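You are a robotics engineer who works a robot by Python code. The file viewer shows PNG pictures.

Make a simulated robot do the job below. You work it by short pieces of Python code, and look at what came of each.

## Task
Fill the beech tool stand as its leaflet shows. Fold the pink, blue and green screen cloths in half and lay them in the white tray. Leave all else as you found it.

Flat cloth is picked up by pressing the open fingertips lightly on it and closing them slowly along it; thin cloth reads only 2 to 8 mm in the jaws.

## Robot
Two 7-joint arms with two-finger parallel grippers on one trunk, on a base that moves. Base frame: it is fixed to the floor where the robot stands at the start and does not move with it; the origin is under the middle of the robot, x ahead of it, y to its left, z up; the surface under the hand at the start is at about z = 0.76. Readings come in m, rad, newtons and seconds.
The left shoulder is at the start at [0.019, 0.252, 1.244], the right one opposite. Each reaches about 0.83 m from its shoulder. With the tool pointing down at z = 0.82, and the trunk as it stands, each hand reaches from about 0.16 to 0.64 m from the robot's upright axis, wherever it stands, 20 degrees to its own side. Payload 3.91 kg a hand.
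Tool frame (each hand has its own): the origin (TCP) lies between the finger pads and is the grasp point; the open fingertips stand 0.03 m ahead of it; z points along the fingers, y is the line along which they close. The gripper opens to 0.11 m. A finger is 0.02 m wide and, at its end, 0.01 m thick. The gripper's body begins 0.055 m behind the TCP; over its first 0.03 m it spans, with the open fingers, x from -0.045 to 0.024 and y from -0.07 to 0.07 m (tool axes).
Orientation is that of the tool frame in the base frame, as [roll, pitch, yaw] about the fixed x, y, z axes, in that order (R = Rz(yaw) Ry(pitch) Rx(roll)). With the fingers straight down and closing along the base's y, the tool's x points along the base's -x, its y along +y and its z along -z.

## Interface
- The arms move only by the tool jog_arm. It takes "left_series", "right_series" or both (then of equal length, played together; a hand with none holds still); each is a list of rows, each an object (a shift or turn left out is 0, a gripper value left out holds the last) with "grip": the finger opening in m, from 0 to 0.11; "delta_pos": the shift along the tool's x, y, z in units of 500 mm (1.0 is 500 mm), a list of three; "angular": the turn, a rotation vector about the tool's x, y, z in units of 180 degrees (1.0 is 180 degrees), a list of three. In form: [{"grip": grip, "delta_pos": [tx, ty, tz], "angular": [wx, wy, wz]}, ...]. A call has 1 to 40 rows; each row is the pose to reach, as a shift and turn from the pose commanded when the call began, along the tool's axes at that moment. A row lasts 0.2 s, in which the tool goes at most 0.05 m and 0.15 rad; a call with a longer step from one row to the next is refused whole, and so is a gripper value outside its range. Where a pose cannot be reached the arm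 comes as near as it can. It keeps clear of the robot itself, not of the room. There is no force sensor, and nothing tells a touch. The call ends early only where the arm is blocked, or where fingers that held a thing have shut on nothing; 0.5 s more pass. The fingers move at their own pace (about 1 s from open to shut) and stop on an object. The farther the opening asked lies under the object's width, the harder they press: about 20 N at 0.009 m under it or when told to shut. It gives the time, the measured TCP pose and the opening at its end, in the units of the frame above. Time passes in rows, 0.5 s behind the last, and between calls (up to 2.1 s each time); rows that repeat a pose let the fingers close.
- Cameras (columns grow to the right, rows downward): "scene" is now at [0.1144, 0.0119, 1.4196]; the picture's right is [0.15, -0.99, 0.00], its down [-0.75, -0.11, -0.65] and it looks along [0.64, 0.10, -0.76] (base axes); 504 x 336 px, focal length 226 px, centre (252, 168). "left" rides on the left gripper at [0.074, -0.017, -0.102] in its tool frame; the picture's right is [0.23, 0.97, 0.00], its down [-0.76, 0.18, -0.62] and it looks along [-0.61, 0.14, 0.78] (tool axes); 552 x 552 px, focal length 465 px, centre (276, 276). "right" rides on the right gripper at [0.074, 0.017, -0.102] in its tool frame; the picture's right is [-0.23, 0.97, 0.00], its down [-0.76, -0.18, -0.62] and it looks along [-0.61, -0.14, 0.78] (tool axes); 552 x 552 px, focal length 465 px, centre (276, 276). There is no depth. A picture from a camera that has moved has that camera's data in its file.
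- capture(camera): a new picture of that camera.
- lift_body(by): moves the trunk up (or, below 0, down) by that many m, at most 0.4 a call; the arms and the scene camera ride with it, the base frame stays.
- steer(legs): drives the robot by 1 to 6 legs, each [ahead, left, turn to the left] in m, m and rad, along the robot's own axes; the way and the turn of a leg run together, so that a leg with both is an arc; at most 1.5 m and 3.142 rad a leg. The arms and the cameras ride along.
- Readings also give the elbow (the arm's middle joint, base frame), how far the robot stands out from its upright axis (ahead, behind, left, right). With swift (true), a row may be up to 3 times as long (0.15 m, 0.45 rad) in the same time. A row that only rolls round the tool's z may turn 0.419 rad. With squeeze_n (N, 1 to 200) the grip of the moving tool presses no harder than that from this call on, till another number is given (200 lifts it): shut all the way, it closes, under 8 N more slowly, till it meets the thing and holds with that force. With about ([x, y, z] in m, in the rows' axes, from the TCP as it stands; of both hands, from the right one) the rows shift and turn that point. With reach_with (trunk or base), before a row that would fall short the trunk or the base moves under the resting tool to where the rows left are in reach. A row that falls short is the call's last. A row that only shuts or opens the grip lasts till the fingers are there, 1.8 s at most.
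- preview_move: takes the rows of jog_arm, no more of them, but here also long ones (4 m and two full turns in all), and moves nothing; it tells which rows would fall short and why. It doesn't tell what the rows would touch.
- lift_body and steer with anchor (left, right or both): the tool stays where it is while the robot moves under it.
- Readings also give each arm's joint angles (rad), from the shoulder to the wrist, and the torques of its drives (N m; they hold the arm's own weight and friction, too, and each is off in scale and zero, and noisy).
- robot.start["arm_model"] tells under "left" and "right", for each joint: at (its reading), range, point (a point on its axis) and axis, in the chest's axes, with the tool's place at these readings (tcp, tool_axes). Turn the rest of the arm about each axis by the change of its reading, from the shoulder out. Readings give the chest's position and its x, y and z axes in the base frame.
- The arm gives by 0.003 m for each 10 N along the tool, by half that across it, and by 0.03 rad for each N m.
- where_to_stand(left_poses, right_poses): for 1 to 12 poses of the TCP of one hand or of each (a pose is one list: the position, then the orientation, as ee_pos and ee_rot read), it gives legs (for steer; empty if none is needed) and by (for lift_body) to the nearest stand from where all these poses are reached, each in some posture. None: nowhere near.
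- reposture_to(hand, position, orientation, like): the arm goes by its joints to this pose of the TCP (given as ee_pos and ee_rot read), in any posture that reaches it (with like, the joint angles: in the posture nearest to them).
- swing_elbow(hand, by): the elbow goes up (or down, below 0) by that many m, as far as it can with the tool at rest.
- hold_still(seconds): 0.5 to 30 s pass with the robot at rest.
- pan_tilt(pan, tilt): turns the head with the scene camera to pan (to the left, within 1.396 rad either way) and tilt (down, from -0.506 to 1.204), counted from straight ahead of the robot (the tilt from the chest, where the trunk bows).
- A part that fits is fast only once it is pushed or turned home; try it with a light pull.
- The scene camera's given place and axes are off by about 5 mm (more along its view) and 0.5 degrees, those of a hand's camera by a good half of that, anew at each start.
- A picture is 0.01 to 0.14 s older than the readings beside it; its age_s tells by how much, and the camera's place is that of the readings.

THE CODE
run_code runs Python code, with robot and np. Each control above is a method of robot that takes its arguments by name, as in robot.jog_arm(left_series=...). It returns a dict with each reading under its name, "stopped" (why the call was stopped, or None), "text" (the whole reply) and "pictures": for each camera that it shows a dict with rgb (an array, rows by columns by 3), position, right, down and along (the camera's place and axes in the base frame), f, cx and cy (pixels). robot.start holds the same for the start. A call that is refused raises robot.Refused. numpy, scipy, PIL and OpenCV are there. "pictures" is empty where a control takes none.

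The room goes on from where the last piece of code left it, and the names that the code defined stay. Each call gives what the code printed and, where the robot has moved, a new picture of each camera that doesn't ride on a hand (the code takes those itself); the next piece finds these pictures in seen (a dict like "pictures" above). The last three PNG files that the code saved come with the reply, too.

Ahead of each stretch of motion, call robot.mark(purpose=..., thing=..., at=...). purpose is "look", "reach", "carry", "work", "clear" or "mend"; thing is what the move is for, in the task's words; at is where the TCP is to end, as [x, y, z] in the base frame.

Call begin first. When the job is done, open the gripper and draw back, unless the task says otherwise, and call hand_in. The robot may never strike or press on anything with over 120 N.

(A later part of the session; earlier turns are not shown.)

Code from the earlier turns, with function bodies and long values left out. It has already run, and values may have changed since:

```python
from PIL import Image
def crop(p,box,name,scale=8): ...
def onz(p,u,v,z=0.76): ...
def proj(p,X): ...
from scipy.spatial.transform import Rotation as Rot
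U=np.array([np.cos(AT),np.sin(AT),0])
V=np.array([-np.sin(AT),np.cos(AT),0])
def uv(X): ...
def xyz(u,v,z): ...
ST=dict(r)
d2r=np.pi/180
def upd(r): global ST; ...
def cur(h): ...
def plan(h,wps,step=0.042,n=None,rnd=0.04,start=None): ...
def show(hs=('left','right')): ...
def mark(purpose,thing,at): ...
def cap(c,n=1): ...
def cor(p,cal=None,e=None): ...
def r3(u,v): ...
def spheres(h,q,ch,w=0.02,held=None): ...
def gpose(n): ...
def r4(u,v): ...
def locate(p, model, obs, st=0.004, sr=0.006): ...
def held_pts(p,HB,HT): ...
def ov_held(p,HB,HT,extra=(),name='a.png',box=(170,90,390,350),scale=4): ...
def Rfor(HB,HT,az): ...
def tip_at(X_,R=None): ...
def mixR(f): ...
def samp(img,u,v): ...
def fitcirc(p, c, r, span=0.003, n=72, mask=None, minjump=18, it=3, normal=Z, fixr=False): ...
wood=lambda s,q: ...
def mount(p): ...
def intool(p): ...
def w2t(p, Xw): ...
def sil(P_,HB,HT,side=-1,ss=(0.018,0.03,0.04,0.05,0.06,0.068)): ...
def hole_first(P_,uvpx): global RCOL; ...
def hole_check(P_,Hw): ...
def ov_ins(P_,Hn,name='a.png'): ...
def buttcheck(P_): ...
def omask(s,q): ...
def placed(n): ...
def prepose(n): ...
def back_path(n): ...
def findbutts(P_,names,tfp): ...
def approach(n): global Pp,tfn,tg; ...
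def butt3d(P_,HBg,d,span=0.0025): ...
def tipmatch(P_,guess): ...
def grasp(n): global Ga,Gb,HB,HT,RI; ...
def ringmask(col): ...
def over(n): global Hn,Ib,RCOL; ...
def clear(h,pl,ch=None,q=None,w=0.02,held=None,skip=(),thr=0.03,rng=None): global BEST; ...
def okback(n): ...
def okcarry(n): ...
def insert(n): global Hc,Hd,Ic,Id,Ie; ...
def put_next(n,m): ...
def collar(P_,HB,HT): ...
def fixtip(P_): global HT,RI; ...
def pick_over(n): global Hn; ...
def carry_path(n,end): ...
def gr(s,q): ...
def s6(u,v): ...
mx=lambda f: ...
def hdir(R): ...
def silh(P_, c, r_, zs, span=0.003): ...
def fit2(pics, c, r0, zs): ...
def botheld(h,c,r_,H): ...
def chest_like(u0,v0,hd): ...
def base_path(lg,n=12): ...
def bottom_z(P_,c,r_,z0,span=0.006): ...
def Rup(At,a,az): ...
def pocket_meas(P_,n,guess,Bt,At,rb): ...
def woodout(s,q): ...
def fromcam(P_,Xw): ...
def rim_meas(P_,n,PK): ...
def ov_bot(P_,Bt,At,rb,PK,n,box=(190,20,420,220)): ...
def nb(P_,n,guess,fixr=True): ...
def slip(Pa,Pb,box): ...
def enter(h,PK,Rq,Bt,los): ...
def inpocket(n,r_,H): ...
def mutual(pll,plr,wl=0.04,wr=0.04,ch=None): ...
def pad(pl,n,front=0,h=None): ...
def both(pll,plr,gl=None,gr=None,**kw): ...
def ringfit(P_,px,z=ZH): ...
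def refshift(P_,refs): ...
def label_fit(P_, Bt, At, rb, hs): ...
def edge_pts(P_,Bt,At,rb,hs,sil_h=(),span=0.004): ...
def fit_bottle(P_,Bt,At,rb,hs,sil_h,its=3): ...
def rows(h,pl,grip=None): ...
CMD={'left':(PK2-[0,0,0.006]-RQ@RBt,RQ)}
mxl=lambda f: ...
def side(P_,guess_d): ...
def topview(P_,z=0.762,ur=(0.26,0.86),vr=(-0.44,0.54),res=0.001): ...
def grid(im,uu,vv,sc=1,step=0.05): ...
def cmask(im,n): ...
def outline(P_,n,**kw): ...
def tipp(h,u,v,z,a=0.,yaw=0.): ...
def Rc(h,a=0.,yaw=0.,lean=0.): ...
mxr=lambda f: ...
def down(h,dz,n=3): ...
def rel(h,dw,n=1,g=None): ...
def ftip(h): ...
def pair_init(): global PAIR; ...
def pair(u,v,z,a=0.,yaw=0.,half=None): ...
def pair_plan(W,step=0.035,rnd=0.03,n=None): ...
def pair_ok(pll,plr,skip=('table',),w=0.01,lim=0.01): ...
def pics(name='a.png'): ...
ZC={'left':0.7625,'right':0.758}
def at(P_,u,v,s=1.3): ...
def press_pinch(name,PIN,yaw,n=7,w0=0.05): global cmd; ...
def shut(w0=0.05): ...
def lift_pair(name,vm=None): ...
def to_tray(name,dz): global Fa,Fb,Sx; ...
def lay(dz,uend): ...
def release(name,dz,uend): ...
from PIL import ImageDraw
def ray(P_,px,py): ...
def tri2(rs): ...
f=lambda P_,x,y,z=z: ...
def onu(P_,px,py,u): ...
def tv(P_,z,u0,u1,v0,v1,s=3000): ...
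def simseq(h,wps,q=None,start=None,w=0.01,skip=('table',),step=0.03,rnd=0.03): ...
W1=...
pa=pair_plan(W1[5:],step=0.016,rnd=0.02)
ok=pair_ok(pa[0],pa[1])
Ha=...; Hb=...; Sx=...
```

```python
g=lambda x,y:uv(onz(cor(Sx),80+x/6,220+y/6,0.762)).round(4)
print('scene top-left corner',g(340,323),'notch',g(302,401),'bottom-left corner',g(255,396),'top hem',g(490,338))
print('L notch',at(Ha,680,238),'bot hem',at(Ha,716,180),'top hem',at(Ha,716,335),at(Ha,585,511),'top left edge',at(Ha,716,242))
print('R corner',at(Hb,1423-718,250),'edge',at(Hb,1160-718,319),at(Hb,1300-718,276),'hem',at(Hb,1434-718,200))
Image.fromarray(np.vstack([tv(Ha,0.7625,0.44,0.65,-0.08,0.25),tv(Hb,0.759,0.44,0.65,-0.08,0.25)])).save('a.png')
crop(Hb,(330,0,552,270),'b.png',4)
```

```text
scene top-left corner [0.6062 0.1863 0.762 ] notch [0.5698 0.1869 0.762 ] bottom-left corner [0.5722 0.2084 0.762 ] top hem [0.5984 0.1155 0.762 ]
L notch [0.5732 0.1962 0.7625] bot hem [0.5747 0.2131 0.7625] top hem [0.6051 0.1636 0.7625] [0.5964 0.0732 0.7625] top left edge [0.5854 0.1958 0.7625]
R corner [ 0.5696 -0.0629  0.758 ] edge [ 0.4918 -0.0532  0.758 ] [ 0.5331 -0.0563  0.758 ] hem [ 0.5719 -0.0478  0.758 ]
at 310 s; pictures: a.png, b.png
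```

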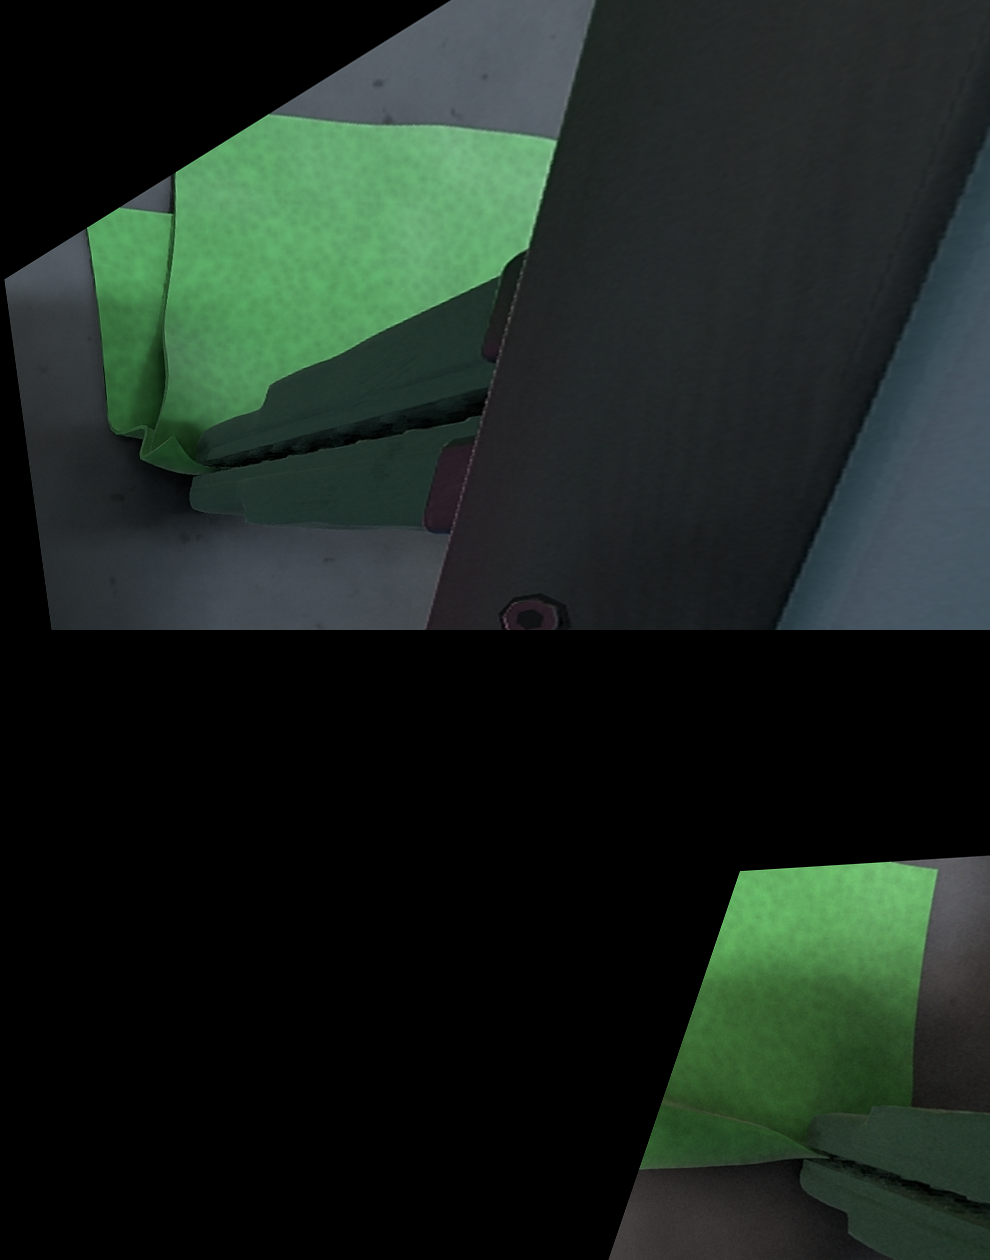

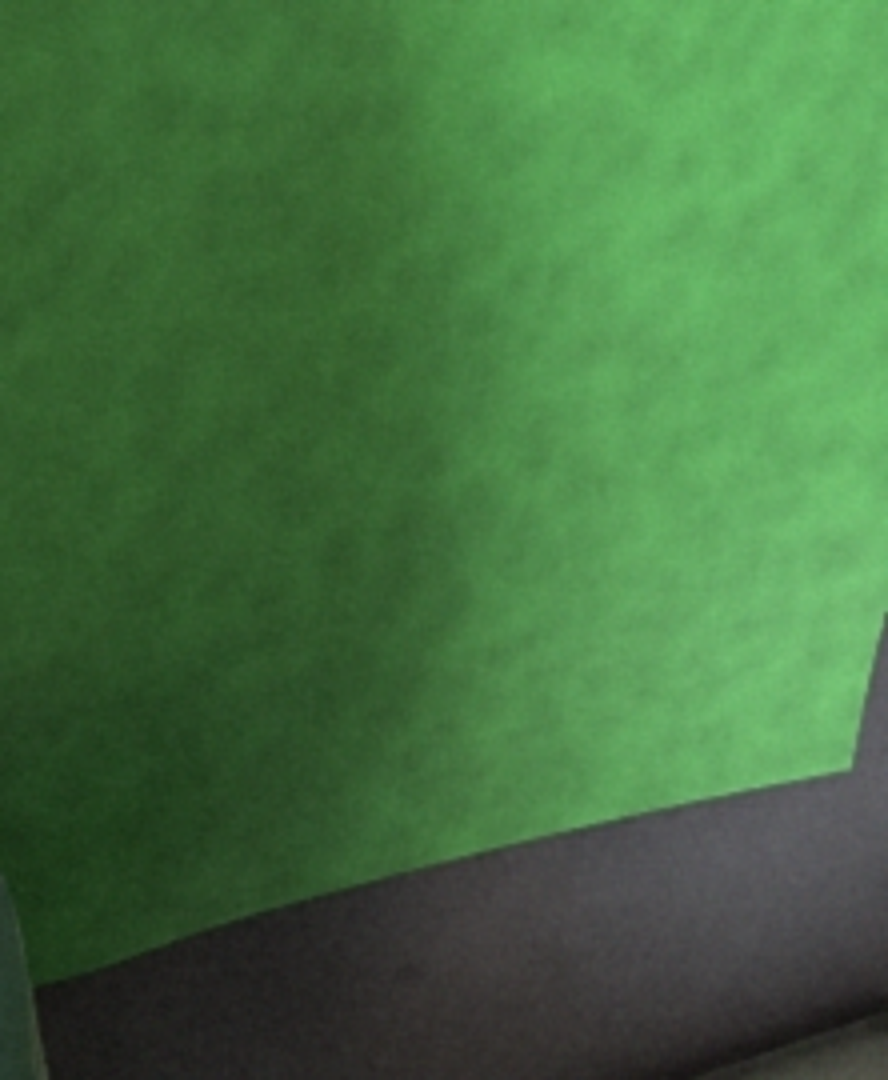

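```python
pL=tipp('left',0.596,0.165,0.795,0,84);pR=tipp('right',0.547,-0.055,0.795,0,-3)
pll=plan('left',[tipp('left',0.482,0.179,0.80,8,0),tipp('left',0.50,0.177,0.825,4,15),tipp('left',0.57,0.17,0.82,0,66),pL],rnd=0.02,step=0.048)
plr=plan('right',[tipp('right',0.468,-0.023,0.80,8,-4),tipp('right',0.49,-0.03,0.825,4,-4),tipp('right',0.54,-0.052,0.82,0,-3),pR],rnd=0.02,n=len(pll))
print([uv(p+0.03*R[:,2]).round(3) for p,R in pll])
ok=pair_ok(pll,plr,w=0.035);print(ok)
if ok:
    mark('mend','green cloth',tipp('right',0.547,-0.055,0.761)[0])
    r=upd(robot.jog_arm(left_series=[{'grip':0.016}],right_series=[{'grip':0.016}]));print(r['stopped'])
    n=len(pll);both(pll,plr,[0.016]*4+[0.036]*(n-4),[0.016]*4+[0.028]*(n-4));Ha,Hb=pics()
```

```text
[array([0.484, 0.179, 0.793]), array([0.488, 0.178, 0.809]), array([0.497, 0.177, 0.821]), array([0.508, 0.176, 0.824]), array([0.518, 0.175, 0.824]), array([0.529, 0.174, 0.823]), array([0.54 , 0.173, 0.822]), array([0.55 , 0.172, 0.821]), array([0.561, 0.171, 0.821]), array([0.572, 0.17 , 0.818]), array([0.583, 0.167, 0.807]), array([0.591, 0.166, 0.799]), array([0.596, 0.165, 0.795])]
left rows 13 ikerr 0.0 margin [1.61 1.05 1.57 0.47 1.73 0.25 2.29] {}
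right rows 13 ikerr 0.0 margin [0.99 0.27 0.65 1.04 1.04 0.66 2.71] {'fore/shelf': (0.026, 10), 'tip/tray': (0.02, 12)}
arm to arm 0.022
every row is in reach
True
None
left uvz [0.5966 0.1649 0.8255] z [-0.008 -0.003 -1.   ] w 0.0363 elb [0.324 0.304 0.984] q [1.354, 0.646, -0.862, 1.435, 1.019, -1.731, 0.449]
right uvz [ 0.5468 -0.0547  0.8254] z [-0.001  0.002 -1.   ] w 0.0286 elb [ 0.42  -0.325  1.092] q [1.895, -0.082, -1.798, 1.127, -1.599, 1.319, -0.29]
at 314 s; pictures: scene, a.png
```

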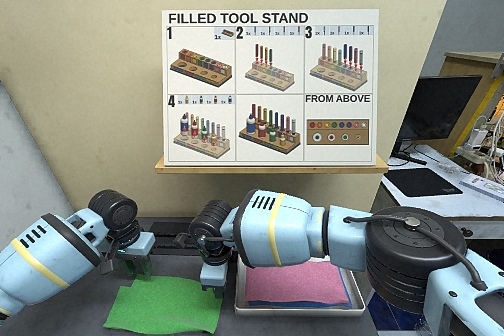

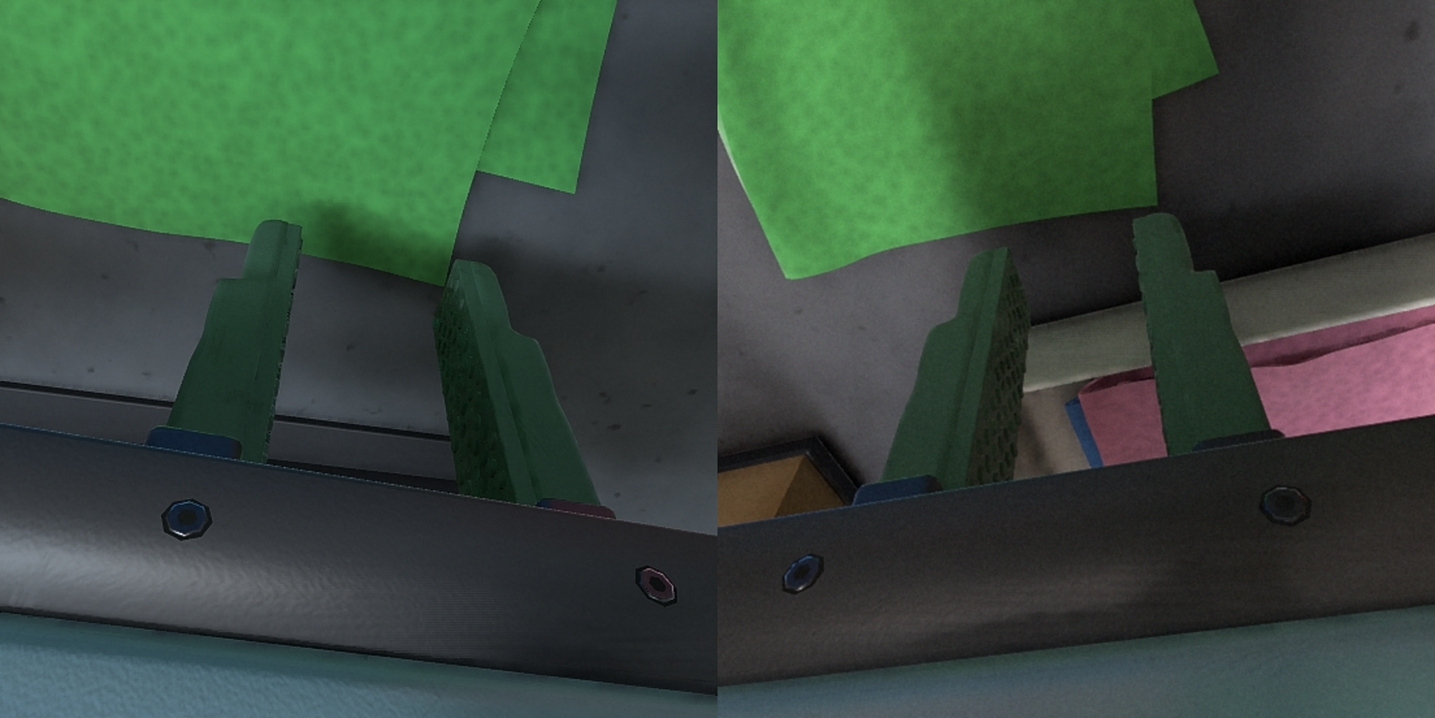

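```python
def foot(P_,d,p,R,w,z=None,col=(255,0,0),off=0):
    for s in (-1,1):
        pts=[]
        for dx,dy in ((-0.01,0),(0.01,0),(0.01,0.01),(-0.01,0.01),(-0.01,0)):
            X=p+R[:,0]*dx+R[:,1]*s*(w/2+dy)+0.03*R[:,2]
            if z is not None:X[2]=z
            q_=np.array(proj(cor(P_),X)).ravel()[:2]*1.3;pts.append((q_[0]+off,q_[1]))
        d.line(pts,fill=col,width=1)
im=Image.fromarray(np.hstack([Ha['rgb'],Hb['rgb']])).resize((1435,718),Image.LANCZOS);d=ImageDraw.Draw(im)
for P_,h,off in ((Ha,'left',0),(Hb,'right',718)):
    p,R=cur(h);foot(P_,d,p,R,ST[h+'_width'],None,(255,255,0),off);foot(P_,d,p,R,ST[h+'_width'],ZC[h],(255,0,0),off)
d.line([(576,193),(477,170),(180,101)],fill=(0,0,255));d.line([(1218,72),(1153,99),(900,204)],fill=(0,0,255))
im.crop((150,50,1300,400)).resize((1725,525),Image.LANCZOS).save('a.png')
print('L top corner',at(Ha,445,286),'notch',at(Ha,477,170),'bot corner',at(Ha,576,193),'hem',at(Ha,245,242),at(Ha,0,198))
print('R top corner',at(Hb,1157-718,206),'notch',at(Hb,1153-718,99),'bot corner',at(Hb,1218-718,72),'edge',at(Hb,1000-718,229),at(Hb,790-718,279))
```

```text
L top corner [0.6116 0.1857 0.7625] notch [0.5744 0.1869 0.7625] bot corner [0.5774 0.2162 0.7625] hem [0.6042 0.1234 0.7625] [0.599  0.0536 0.7625]
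R top corner [ 0.5687 -0.0624  0.758 ] notch [ 0.5738 -0.0329  0.758 ] bot corner [ 0.5909 -0.0312  0.758 ] edge [ 0.5224 -0.0562  0.758 ] [ 0.4528 -0.0534  0.758 ]
at 314 s; pictures: a.png
```

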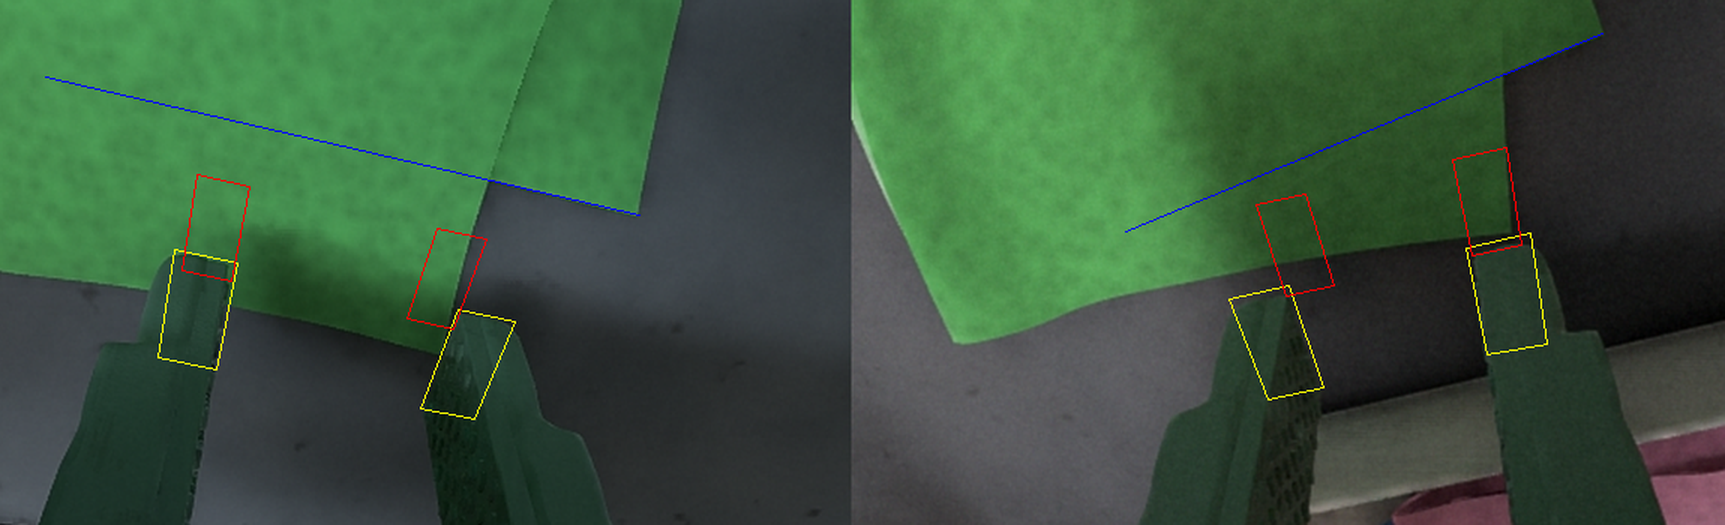

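```python
TG={'left':tipp('left',0.5975,0.157,0.7945-0.03-0.0028,0,84),'right':tipp('right',0.545,-0.0555,0.7893-0.03-0.0028,0,-3)}
pls={h:plan(h,[(TG[h][0]+[0,0,0.022],TG[h][1]),(TG[h][0]+[0,0,0.013],TG[h][1])],n=3,rnd=0.005)+[(TG[h][0]+[0,0,0.005],TG[h][1]),TG[h]] for h in TG}
ok=pair_ok(pls['left'],pls['right'],w=0.035);print(ok)
if ok:
    mark('mend','green cloth',TG['right'][0]);both(pls['left'],pls['right'],0.036,0.028)
    cmd=dict(TG);give={h:(cur(h)[0][2]-cmd[h][0][2])*1000 for h in cmd};print(give)
    Ia,Ib=pics('b.png')
    if all(1.7<g_<5 for g_ in give.values()):
        gl=[0.031,0.026,0.021,0.016,0.011,0.0];gr=[0.024,0.020,0.016,0.012,0.008,0.0]
        r=upd(robot.jog_arm(left_series=[{'grip':g_} for g_ in gl],right_series=[{'grip':g_} for g_ in gr]));print(r['stopped']);show();pics()
```

```text
left rows 5 ikerr 0.0 margin [1.62 1.02 1.68 1.08 1.85 0.29 2.55] {}
right rows 5 ikerr 0.0 margin [1.08 0.3  0.73 1.04 1.23 0.7  2.7 ] {'tip/tray': (0.018, 1), 'finger/tray': (0.015, 3)}
arm to arm 0.036
every row is in reach
True
left uvz [0.5971 0.1569 0.7943] z [ 0.009  0.006 -1.   ] w 0.0363 elb [0.321 0.296 0.971] q [1.316, 0.618, -0.883, 1.401, 0.967, -1.662, 0.449]
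right uvz [ 0.5455 -0.0557  0.789 ] z [ 0.004  0.006 -1.   ] w 0.0267 elb [ 0.414 -0.321  1.071] q [1.831, -0.098, -1.829, 1.079, -1.637, 1.264, -0.305]
{'left': np.float64(2.6000000000000467), 'right': np.float64(2.5000000000000577)}
None
left uvz [0.5974 0.1568 0.7943] z [ 0.009  0.003 -1.   ] w 0.001 elb [0.321 0.296 0.971] q [1.316, 0.618, -0.881, 1.4, 0.97, -1.66, 0.445]
right uvz [ 0.5452 -0.0552  0.789 ] z [-0.003  0.004 -1.   ] w 0.0022 elb [ 0.414 -0.319  1.071] q [1.829, -0.101, -1.826, 1.07, -1.63, 1.269, -0.312]
at 323 s; pictures: scene, b.png, a.png
```

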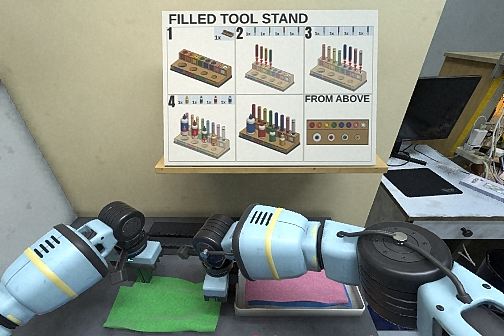

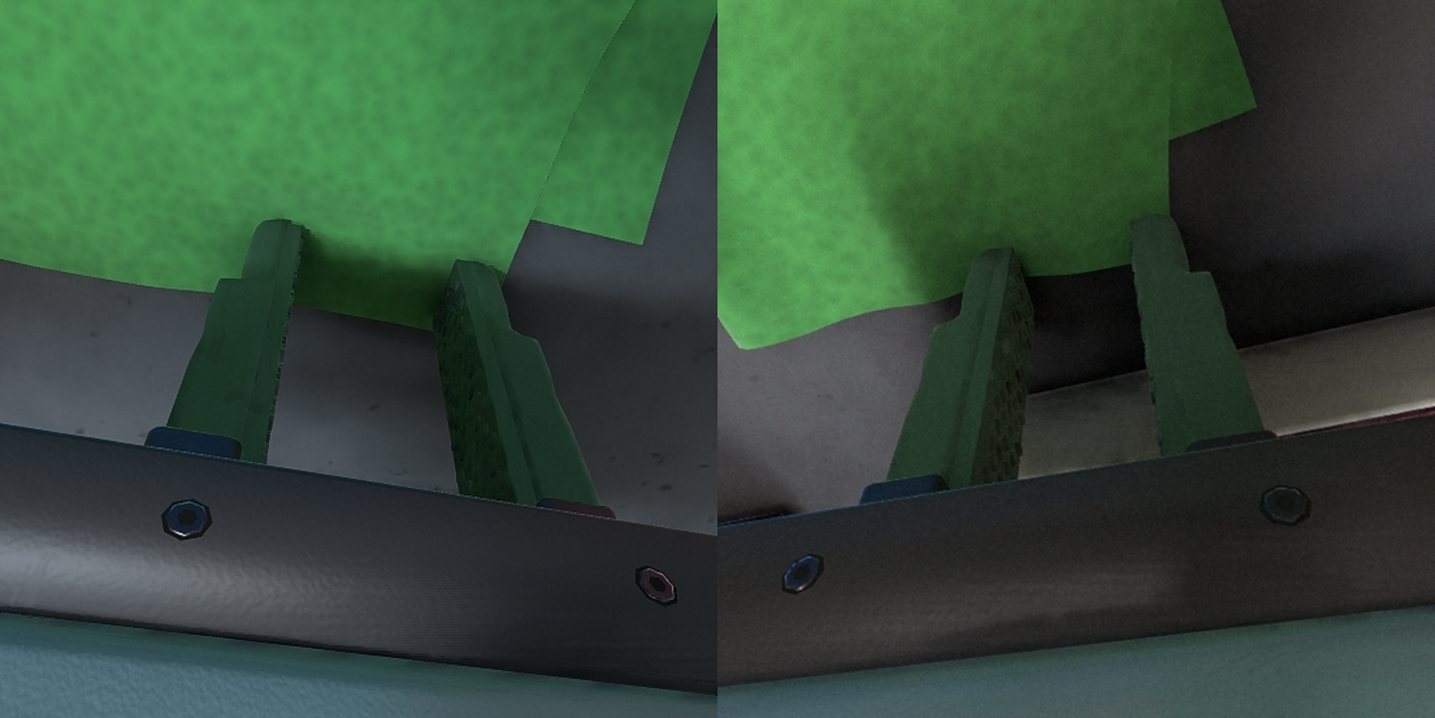

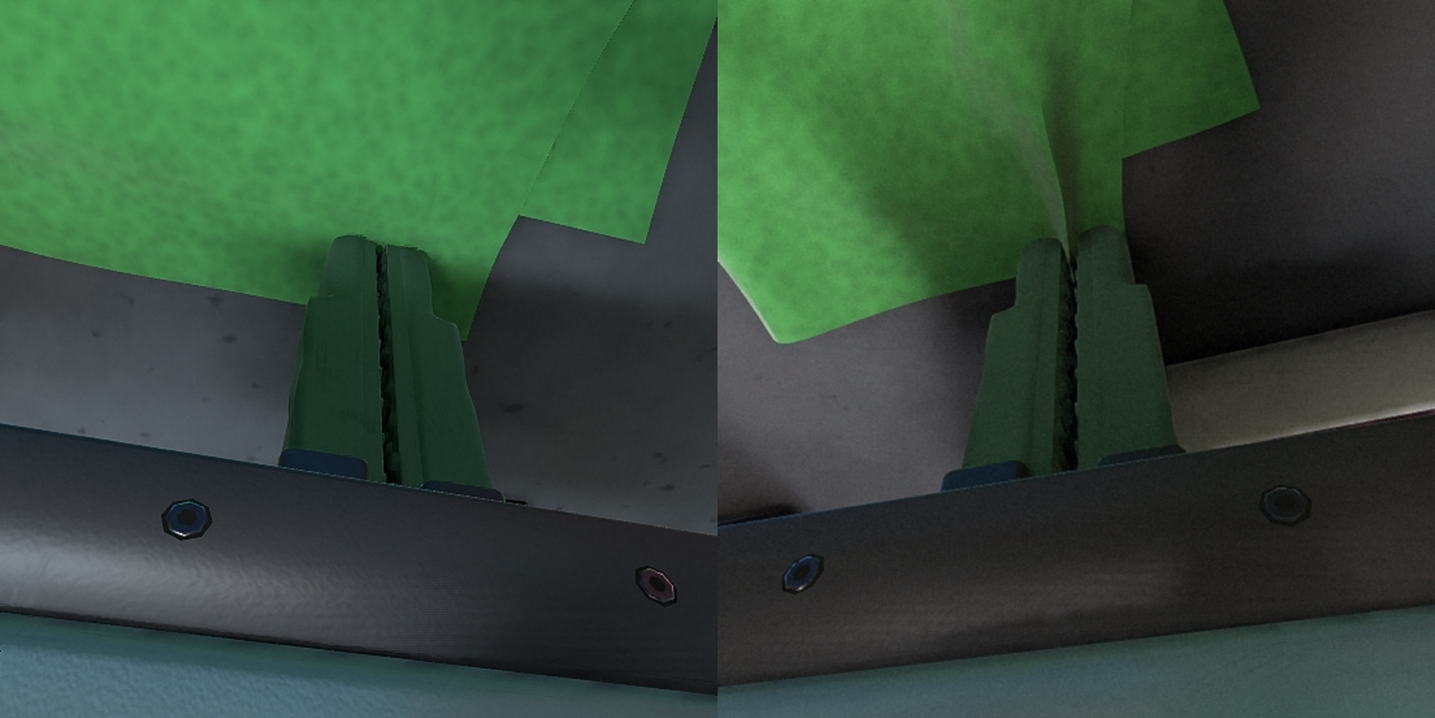

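```python
Ja=cap('left',1)
print('L top corner',at(Ja,466,341),'notch',at(Ja,520,215),'bot corner',at(Ja,646,243),'hem',at(Ja,305,304),at(Ja,150,276),at(Ja,0,245))
print('before',at(Ia,530,220),at(Ia,643,244),at(Ia,430,329),at(Ia,210,293),at(Ia,0,259))
print(ST['left_joint torques'])
crop(Ja,(180,130,420,320),'a.png',4)
```

```text
L top corner [0.6121 0.1799 0.7625] notch [0.5748 0.1842 0.7625] bot corner [0.5782 0.2163 0.7625] hem [0.6056 0.1357 0.7625] [0.602  0.0964 0.7625] [0.5976 0.0609 0.7625]
before [0.5754 0.1871 0.7625] [0.5781 0.2161 0.7625] [0.6091 0.1698 0.7625] [0.6049 0.1116 0.7625] [0.6013 0.0605 0.7625]
[13.61, 2.76, 7.11, 3.68, 0.01, 0.1, 0.11]
at 323 s; pictures: a.png
```

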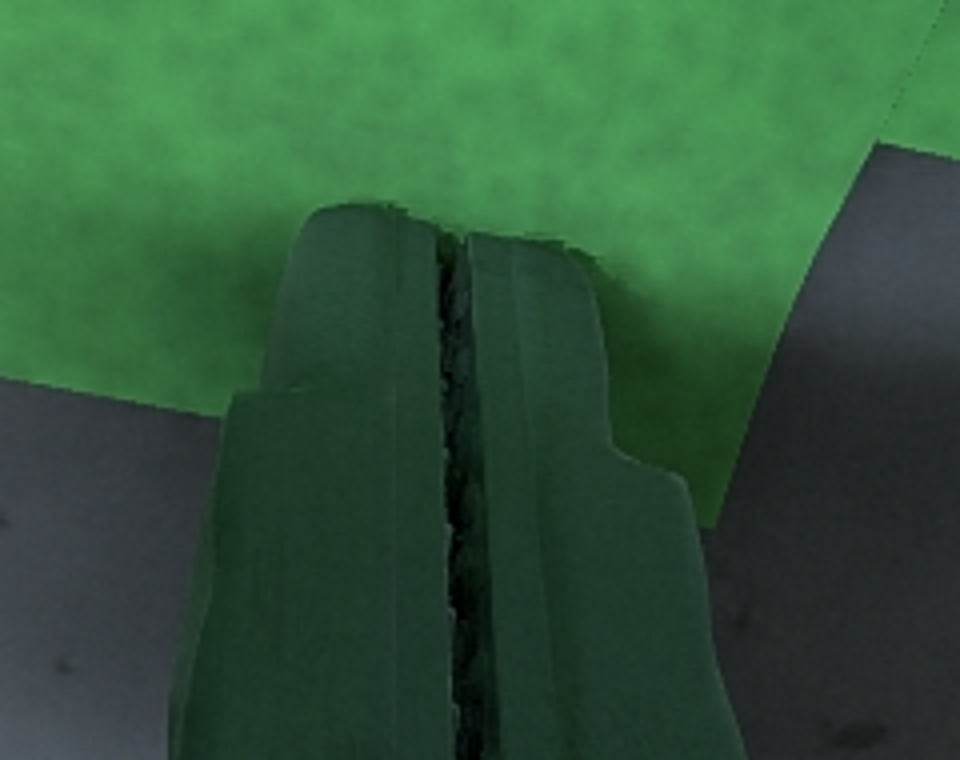

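```python
R1=Rot.from_rotvec(U*-0.009).as_matrix()@Rot.from_rotvec(V*0.005).as_matrix()@Rc('left',0,84*d2r)
def tp(u,v,z,R): return (xyz(u,v,z)-0.03*R[:,2],R)
T1=tp(0.5995,0.138,0.7643-0.004,R1)
pl=[tp(0.5975,0.157,0.772,R1),tp(0.598,0.152,0.777,R1),tp(0.599,0.144,0.778,R1),tp(0.5995,0.138,0.776,R1),tp(0.5995,0.138,0.772,R1),tp(0.5995,0.138,0.766,R1),T1]
clear('left',pl,w=0.056,skip=('table',));m=mutual(pl,[cur('right')]*len(pl),0.056,0.003)
if m>0.008:
    CMD['left']=cmd['left'];mark('mend','green cloth',T1[0])
    r=upd(robot.jog_arm(left_series=rows('left',pl,[0.0,0.056,0.056,0.056,0.056,0.056,0.056])));print(r['stopped']);show()
    cmd['left']=T1;print('give',(cur('left')[0][2]-T1[0][2])*1000,ST['left_joint torques']);Ia,Ib=pics()
```

```text
left rows 7 ikerr 0.0 margin [1.63 0.98 1.67 1.11 1.87 0.31 2.53] {}
arm to arm 0.019
None
left uvz [0.5993 0.1382 0.7942] z [ 0.003 -0.004 -1.   ] w 0.056 elb [0.327 0.285 0.969] q [1.323, 0.578, -0.885, 1.386, 0.96, -1.672, 0.464]
right uvz [ 0.5452 -0.0553  0.7891] z [-0.003  0.004 -1.   ] w 0.0022 elb [ 0.414 -0.319  1.071] q [1.829, -0.101, -1.826, 1.07, -1.63, 1.269, -0.312]
give 3.901589975830233 [12.95, 2.13, 5.98, 2.85, -0.01, 0.39, 0.07]
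at 325 s; pictures: scene, a.png
```

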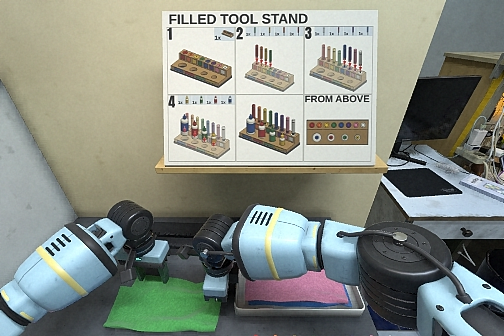

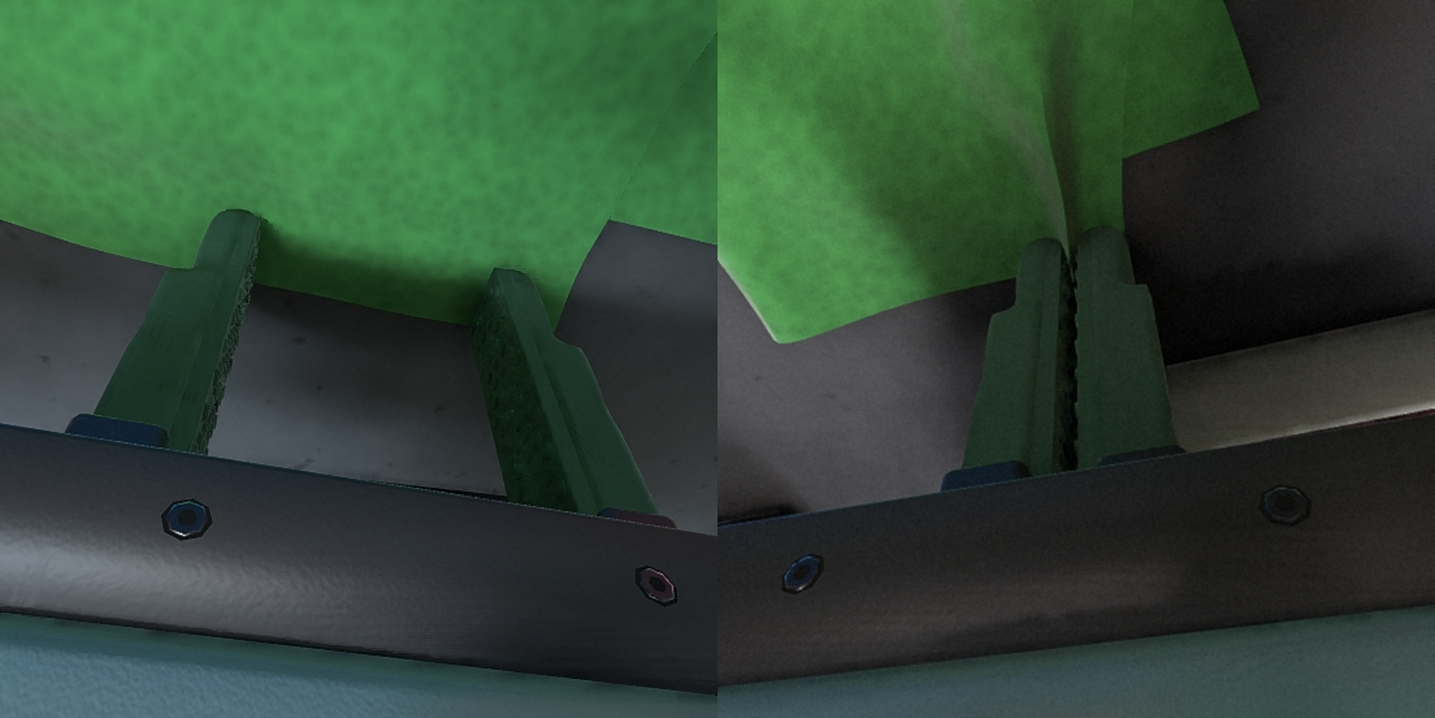

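```python
r=upd(robot.jog_arm(left_series=[{'grip':g_} for g_ in (0.052,0.048,0.044,0.040,0.036)]));print(r['stopped']);show(['left']);Ja,Jb=pics()
```

```text
None
left uvz [0.5999 0.1388 0.7945] z [ 0.002 -0.001 -1.   ] w 0.0368 elb [0.328 0.284 0.969] q [1.325, 0.576, -0.885, 1.382, 0.958, -1.674, 0.466]
at 327 s; pictures: scene, a.png
```

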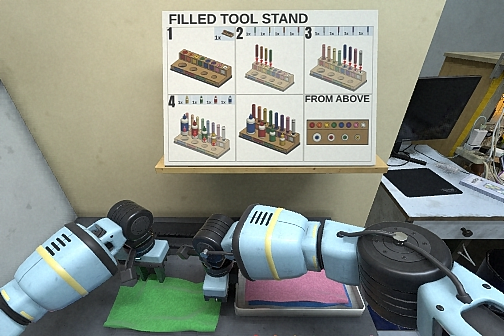

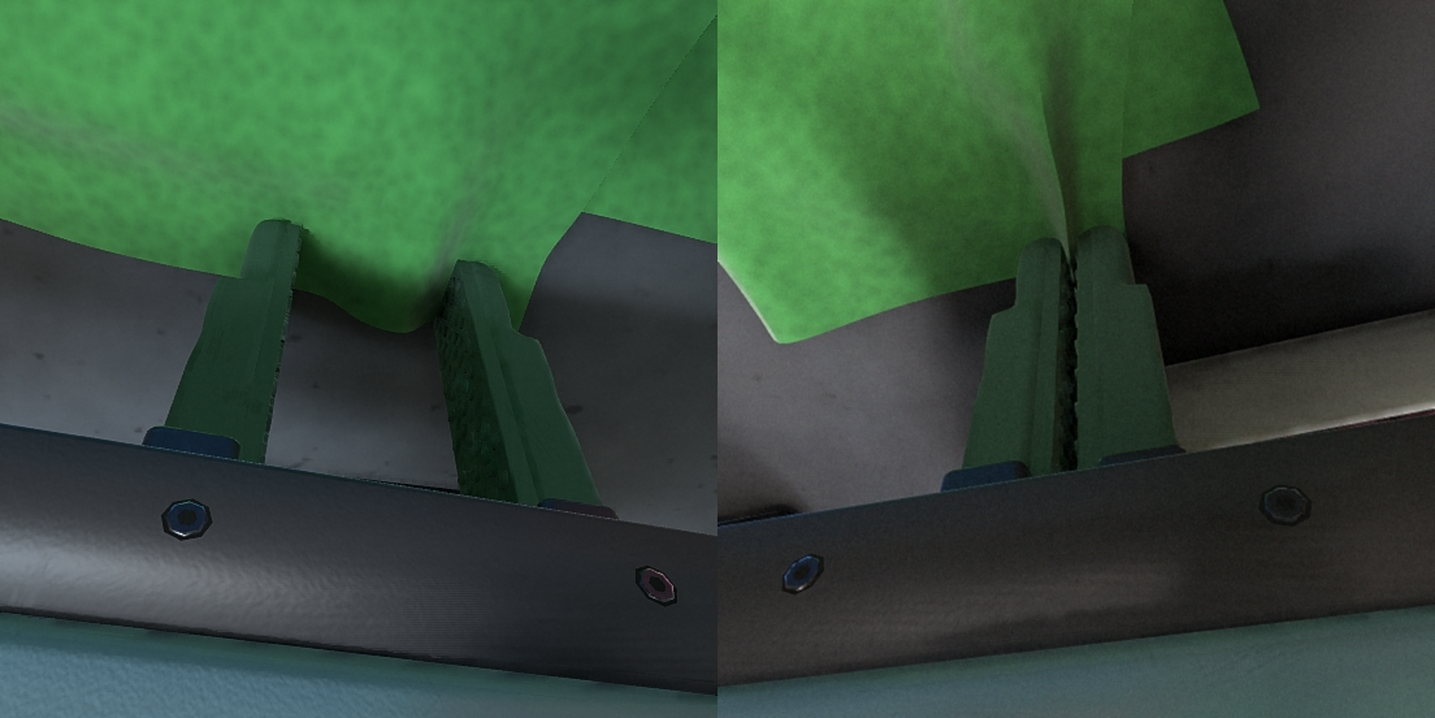

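```python
r=upd(robot.jog_arm(left_series=[{'grip':g_} for g_ in (0.031,0.026,0.020,0.014,0.008,0.0)]));print(r['stopped']);show();Ja,Jb=pics()
```

```text
None
left uvz [0.6001 0.1399 0.7943] z [ 0.002 -0.001 -1.   ] w 0.005 elb [0.328 0.284 0.969] q [1.325, 0.578, -0.885, 1.382, 0.958, -1.674, 0.464]
right uvz [ 0.5452 -0.0552  0.789 ] z [-0.003  0.004 -1.   ] w 0.0022 elb [ 0.414 -0.319  1.071] q [1.829, -0.101, -1.826, 1.07, -1.63, 1.271, -0.312]
at 334 s; pictures: scene, a.png
```

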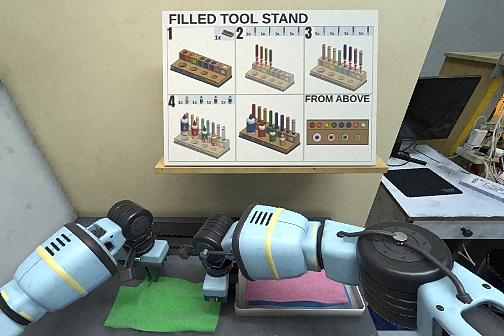

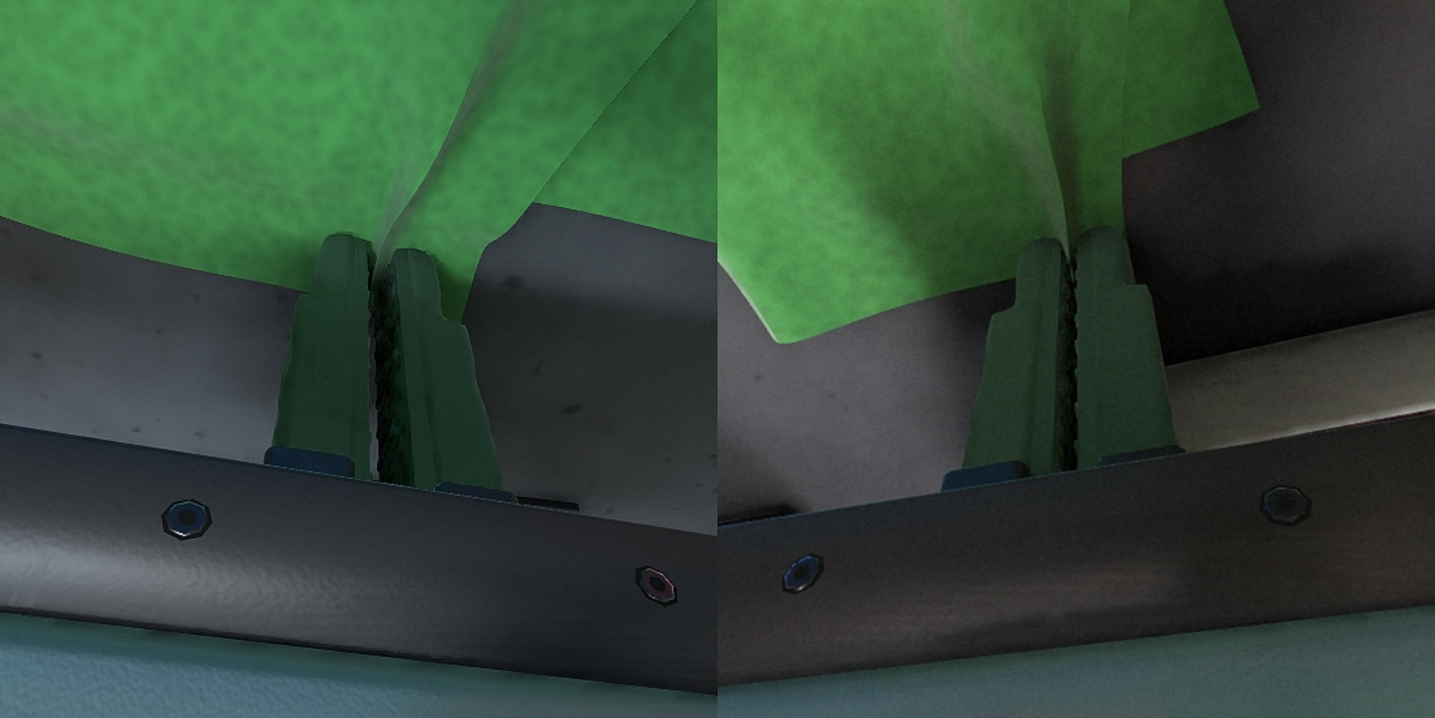

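```python
def RL(a,yw): return Rot.from_rotvec(V*-a*d2r).as_matrix()@Rc('left',0,yw*d2r)
WL=[tp(0.595,0.14,0.787,RL(0,84)),tp(0.54,0.143,0.84,RL(8,86)),tp(0.46,0.149,0.86,RL(12,88)),tp(0.39,0.153,0.825,RL(8,90)),tp(0.352,0.154,0.783,RL(4,90))]
WR=[tipp('right',0.541,-0.055,0.78,0,-3),tipp('right',0.50,-0.052,0.822,8,0),tipp('right',0.452,-0.049,0.838,12,2),tipp('right',0.40,-0.046,0.812,14,4),tipp('right',0.370,-0.044,0.777,15,5)]
# matched interpolation so the two pinches keep their distance
from scipy.interpolate import CubicSpline
def spl(h,W,ts):
    W=[cur(h)]+W;k=np.array([0,0.35,1.35,2.25,3.15,4.0])
    Pp=CubicSpline(k,np.array([w[0] for w in W]))(ts);rv=CubicSpline(k,np.array([Rot.from_matrix(W[0][1].T@w[1]).as_rotvec() for w in W]))(ts)
    return [(Pp[i],W[0][1]@Rot.from_rotvec(rv[i]).as_matrix()) for i in range(len(ts))]
ts=np.array([0.04,0.2,0.42,0.7,1.0,1.32,1.64,1.96,2.28,2.6,2.92,3.22,3.5,3.73,3.9,4.0])
pll=spl('left',WL,ts);plr=spl('right',WR,ts)
tipf=lambda x:uv(x[0]+0.03*x[1][:,2])
for x,y in zip(pll,plr):print(tipf(x).round(3),tipf(y).round(3),round(float(np.linalg.norm(tipf(x)-tipf(y))),3))
CMD.update(cmd);ok=pair_ok(pll,plr);print(ok)
```

```text
[0.6   0.14  0.767] [ 0.545 -0.055  0.762] 0.203
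[0.598 0.14  0.778] [ 0.544 -0.055  0.772] 0.203
[0.593 0.14  0.791] [ 0.539 -0.055  0.784] 0.202
[0.582 0.141 0.808] [ 0.53  -0.054  0.797] 0.202
[0.565 0.141 0.824] [ 0.517 -0.053  0.81 ] 0.201
[0.542 0.143 0.839] [ 0.502 -0.052  0.821] 0.2
[0.516 0.145 0.851] [ 0.485 -0.051  0.831] 0.199
[0.486 0.147 0.859] [ 0.468 -0.05   0.837] 0.199
[0.457 0.149 0.86 ] [ 0.45  -0.049  0.838] 0.199
[0.43  0.151 0.852] [ 0.431 -0.048  0.832] 0.2
[0.406 0.152 0.837] [ 0.413 -0.047  0.822] 0.2
[0.386 0.153 0.821] [ 0.396 -0.046  0.809] 0.2
[0.37  0.154 0.805] [ 0.384 -0.045  0.796] 0.199
[0.36  0.154 0.794] [ 0.376 -0.044  0.787] 0.199
[0.355 0.154 0.787] [ 0.372 -0.044  0.78 ] 0.199
[0.352 0.154 0.783] [ 0.37  -0.044  0.777] 0.199
left rows 16 ikerr 0.0 margin [1.63 0.98 1.68 0.09 1.84 0.23 1.93] {'elbow/wallL': (0.027, 14)}
right rows 16 ikerr 0.0 margin [0.94 0.29 0.59 0.64 0.82 0.66 2.55] {'body/sd_red': (0.027, 6), 'tip/tray': (0.019, 0), 'finger/tray': (0.016, 0)}
arm to arm 0.016
every row is in reach
True
at 334 s; pictures: scene
```

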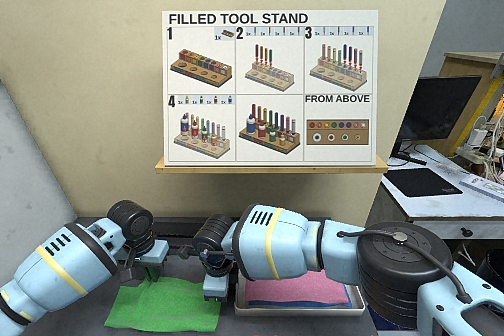

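```python
CMD.update(cmd);mark('mend','green cloth',plr[-1][0]);both(pll,plr);Ja,Jb=pics()
```

```text
left uvz [0.35   0.1537 0.8113] z [ 0.075  0.003 -0.997] w 0.0024 elb [0.17  0.414 0.999] q [0.822, 1.131, -0.808, 2.424, 0.935, -1.597, 1.08]
right uvz [ 0.3623 -0.0451  0.806 ] z [ 0.253  0.02  -0.967] w 0.0022 elb [ 0.419 -0.317  1.102] q [1.943, -0.115, -1.983, 1.874, -2.026, 1.325, 0.461]
at 338 s; pictures: scene, a.png
```

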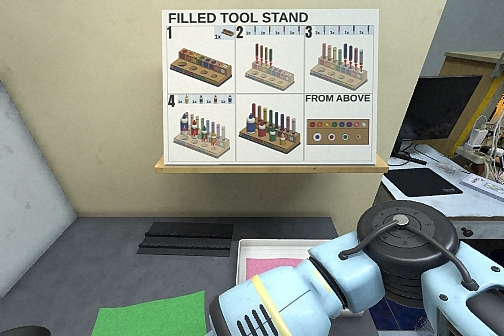

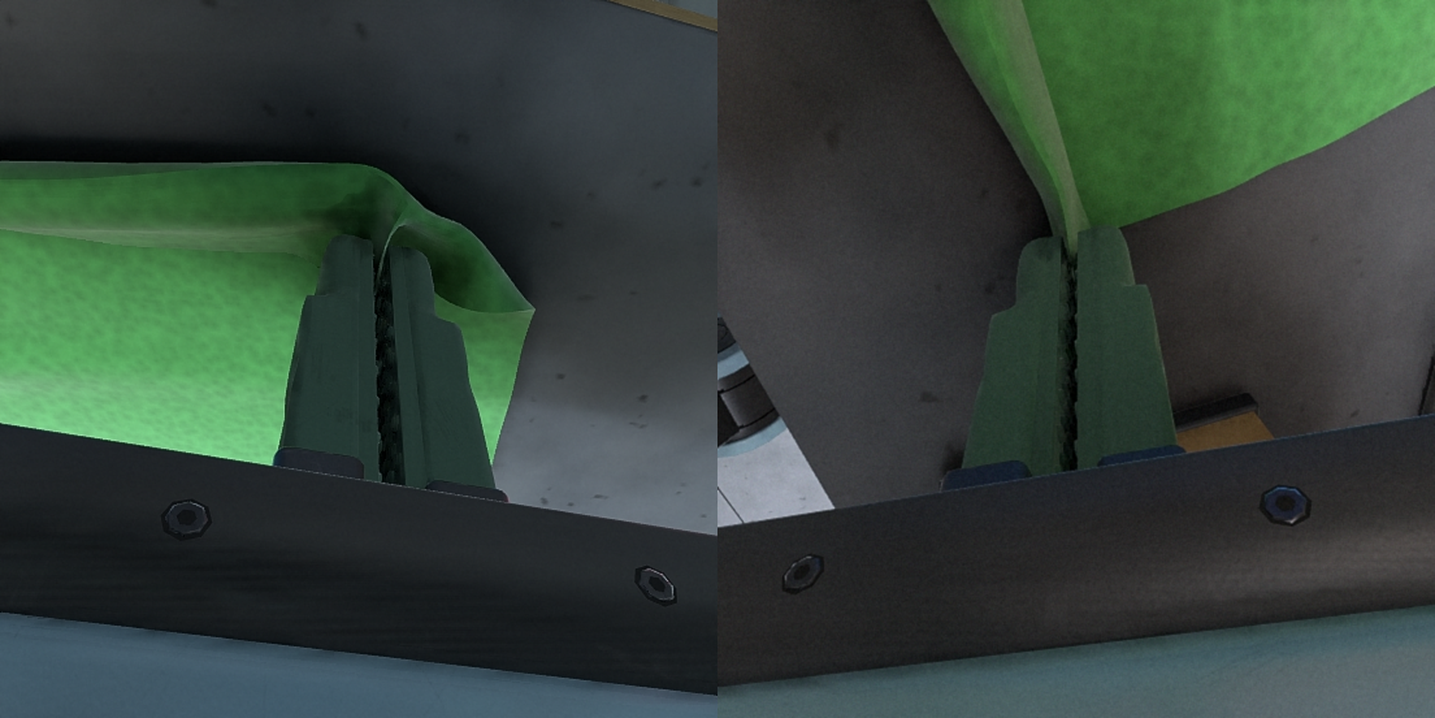

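```python
Sx=cap('scene',2);crop(Sx,(80,270,240,336),'s.png',7)
for px,py in ((100,308),(205,291)): print(uv(onz(cor(Sx),px,py,0.761)))
Ja=cap('left',1);Jb=cap('right',1);crop(Ja,(0,90,450,340),'a.png',3)
print(at(Ja,492,462),at(Ja,530,320),at(Jb,1434-718,86),at(Jb,1300-718,160))
```

```text
[0.5186 0.2364 0.761 ]
[ 0.5582 -0.0081  0.761 ]
[0.4316 0.2142 0.7625] [0.3658 0.2011 0.7625] [ 0.4783 -0.029   0.758 ] [ 0.4394 -0.0401  0.758 ]
at 338 s; pictures: s.png, a.png
```

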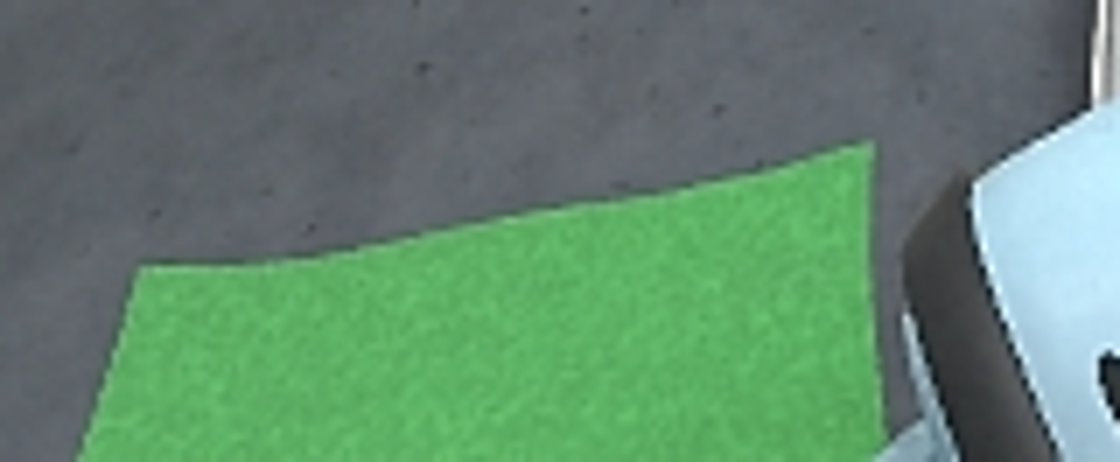

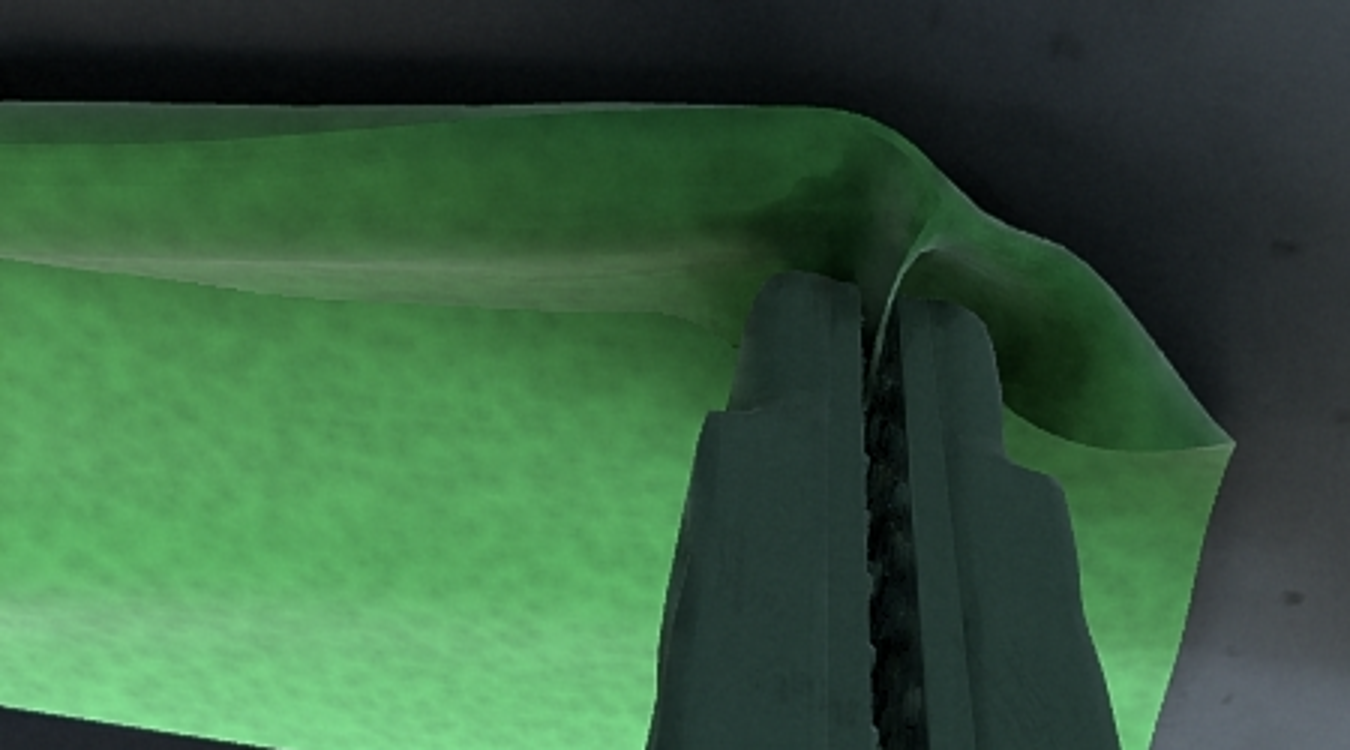

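```python
a1=tp(0.366,0.156,0.818,RL(10,90));b1=tipp('right',0.384,-0.043,0.812,22,5)
pll=plan('left',[a1],n=4);plr=plan('right',[b1],n=4)
hl=tipp('left',0.42,0.18,0.875,0,9);hr=tipp('right',0.43,0.0,0.905,0,9)
pl2=plan('left',[tp(0.37,0.158,0.85,RL(6,80)),hl],start=a1,step=0.048,rnd=0.02);pr2=plan('right',[tipp('right',0.385,-0.043,0.85,15,5),tipp('right',0.41,-0.04,0.89,5,8),hr],start=b1,n=len(pl2),rnd=0.02)
ok=pair_ok(pll+pl2,plr+pr2,w=0.05);print(ok,len(pl2))
```

```text
left rows 16 ikerr 0.0 margin [1.75 1.39 1.77 0.01 1.54 0.22 1.89] {'elbow/wallL': (0.018, 3)}
right rows 16 ikerr 0.0 margin [0.89 0.27 0.59 0.57 0.78 0.53 2.47] {}
arm to arm 0.016
every row is in reach
True 12
at 338 s; pictures: scene
```

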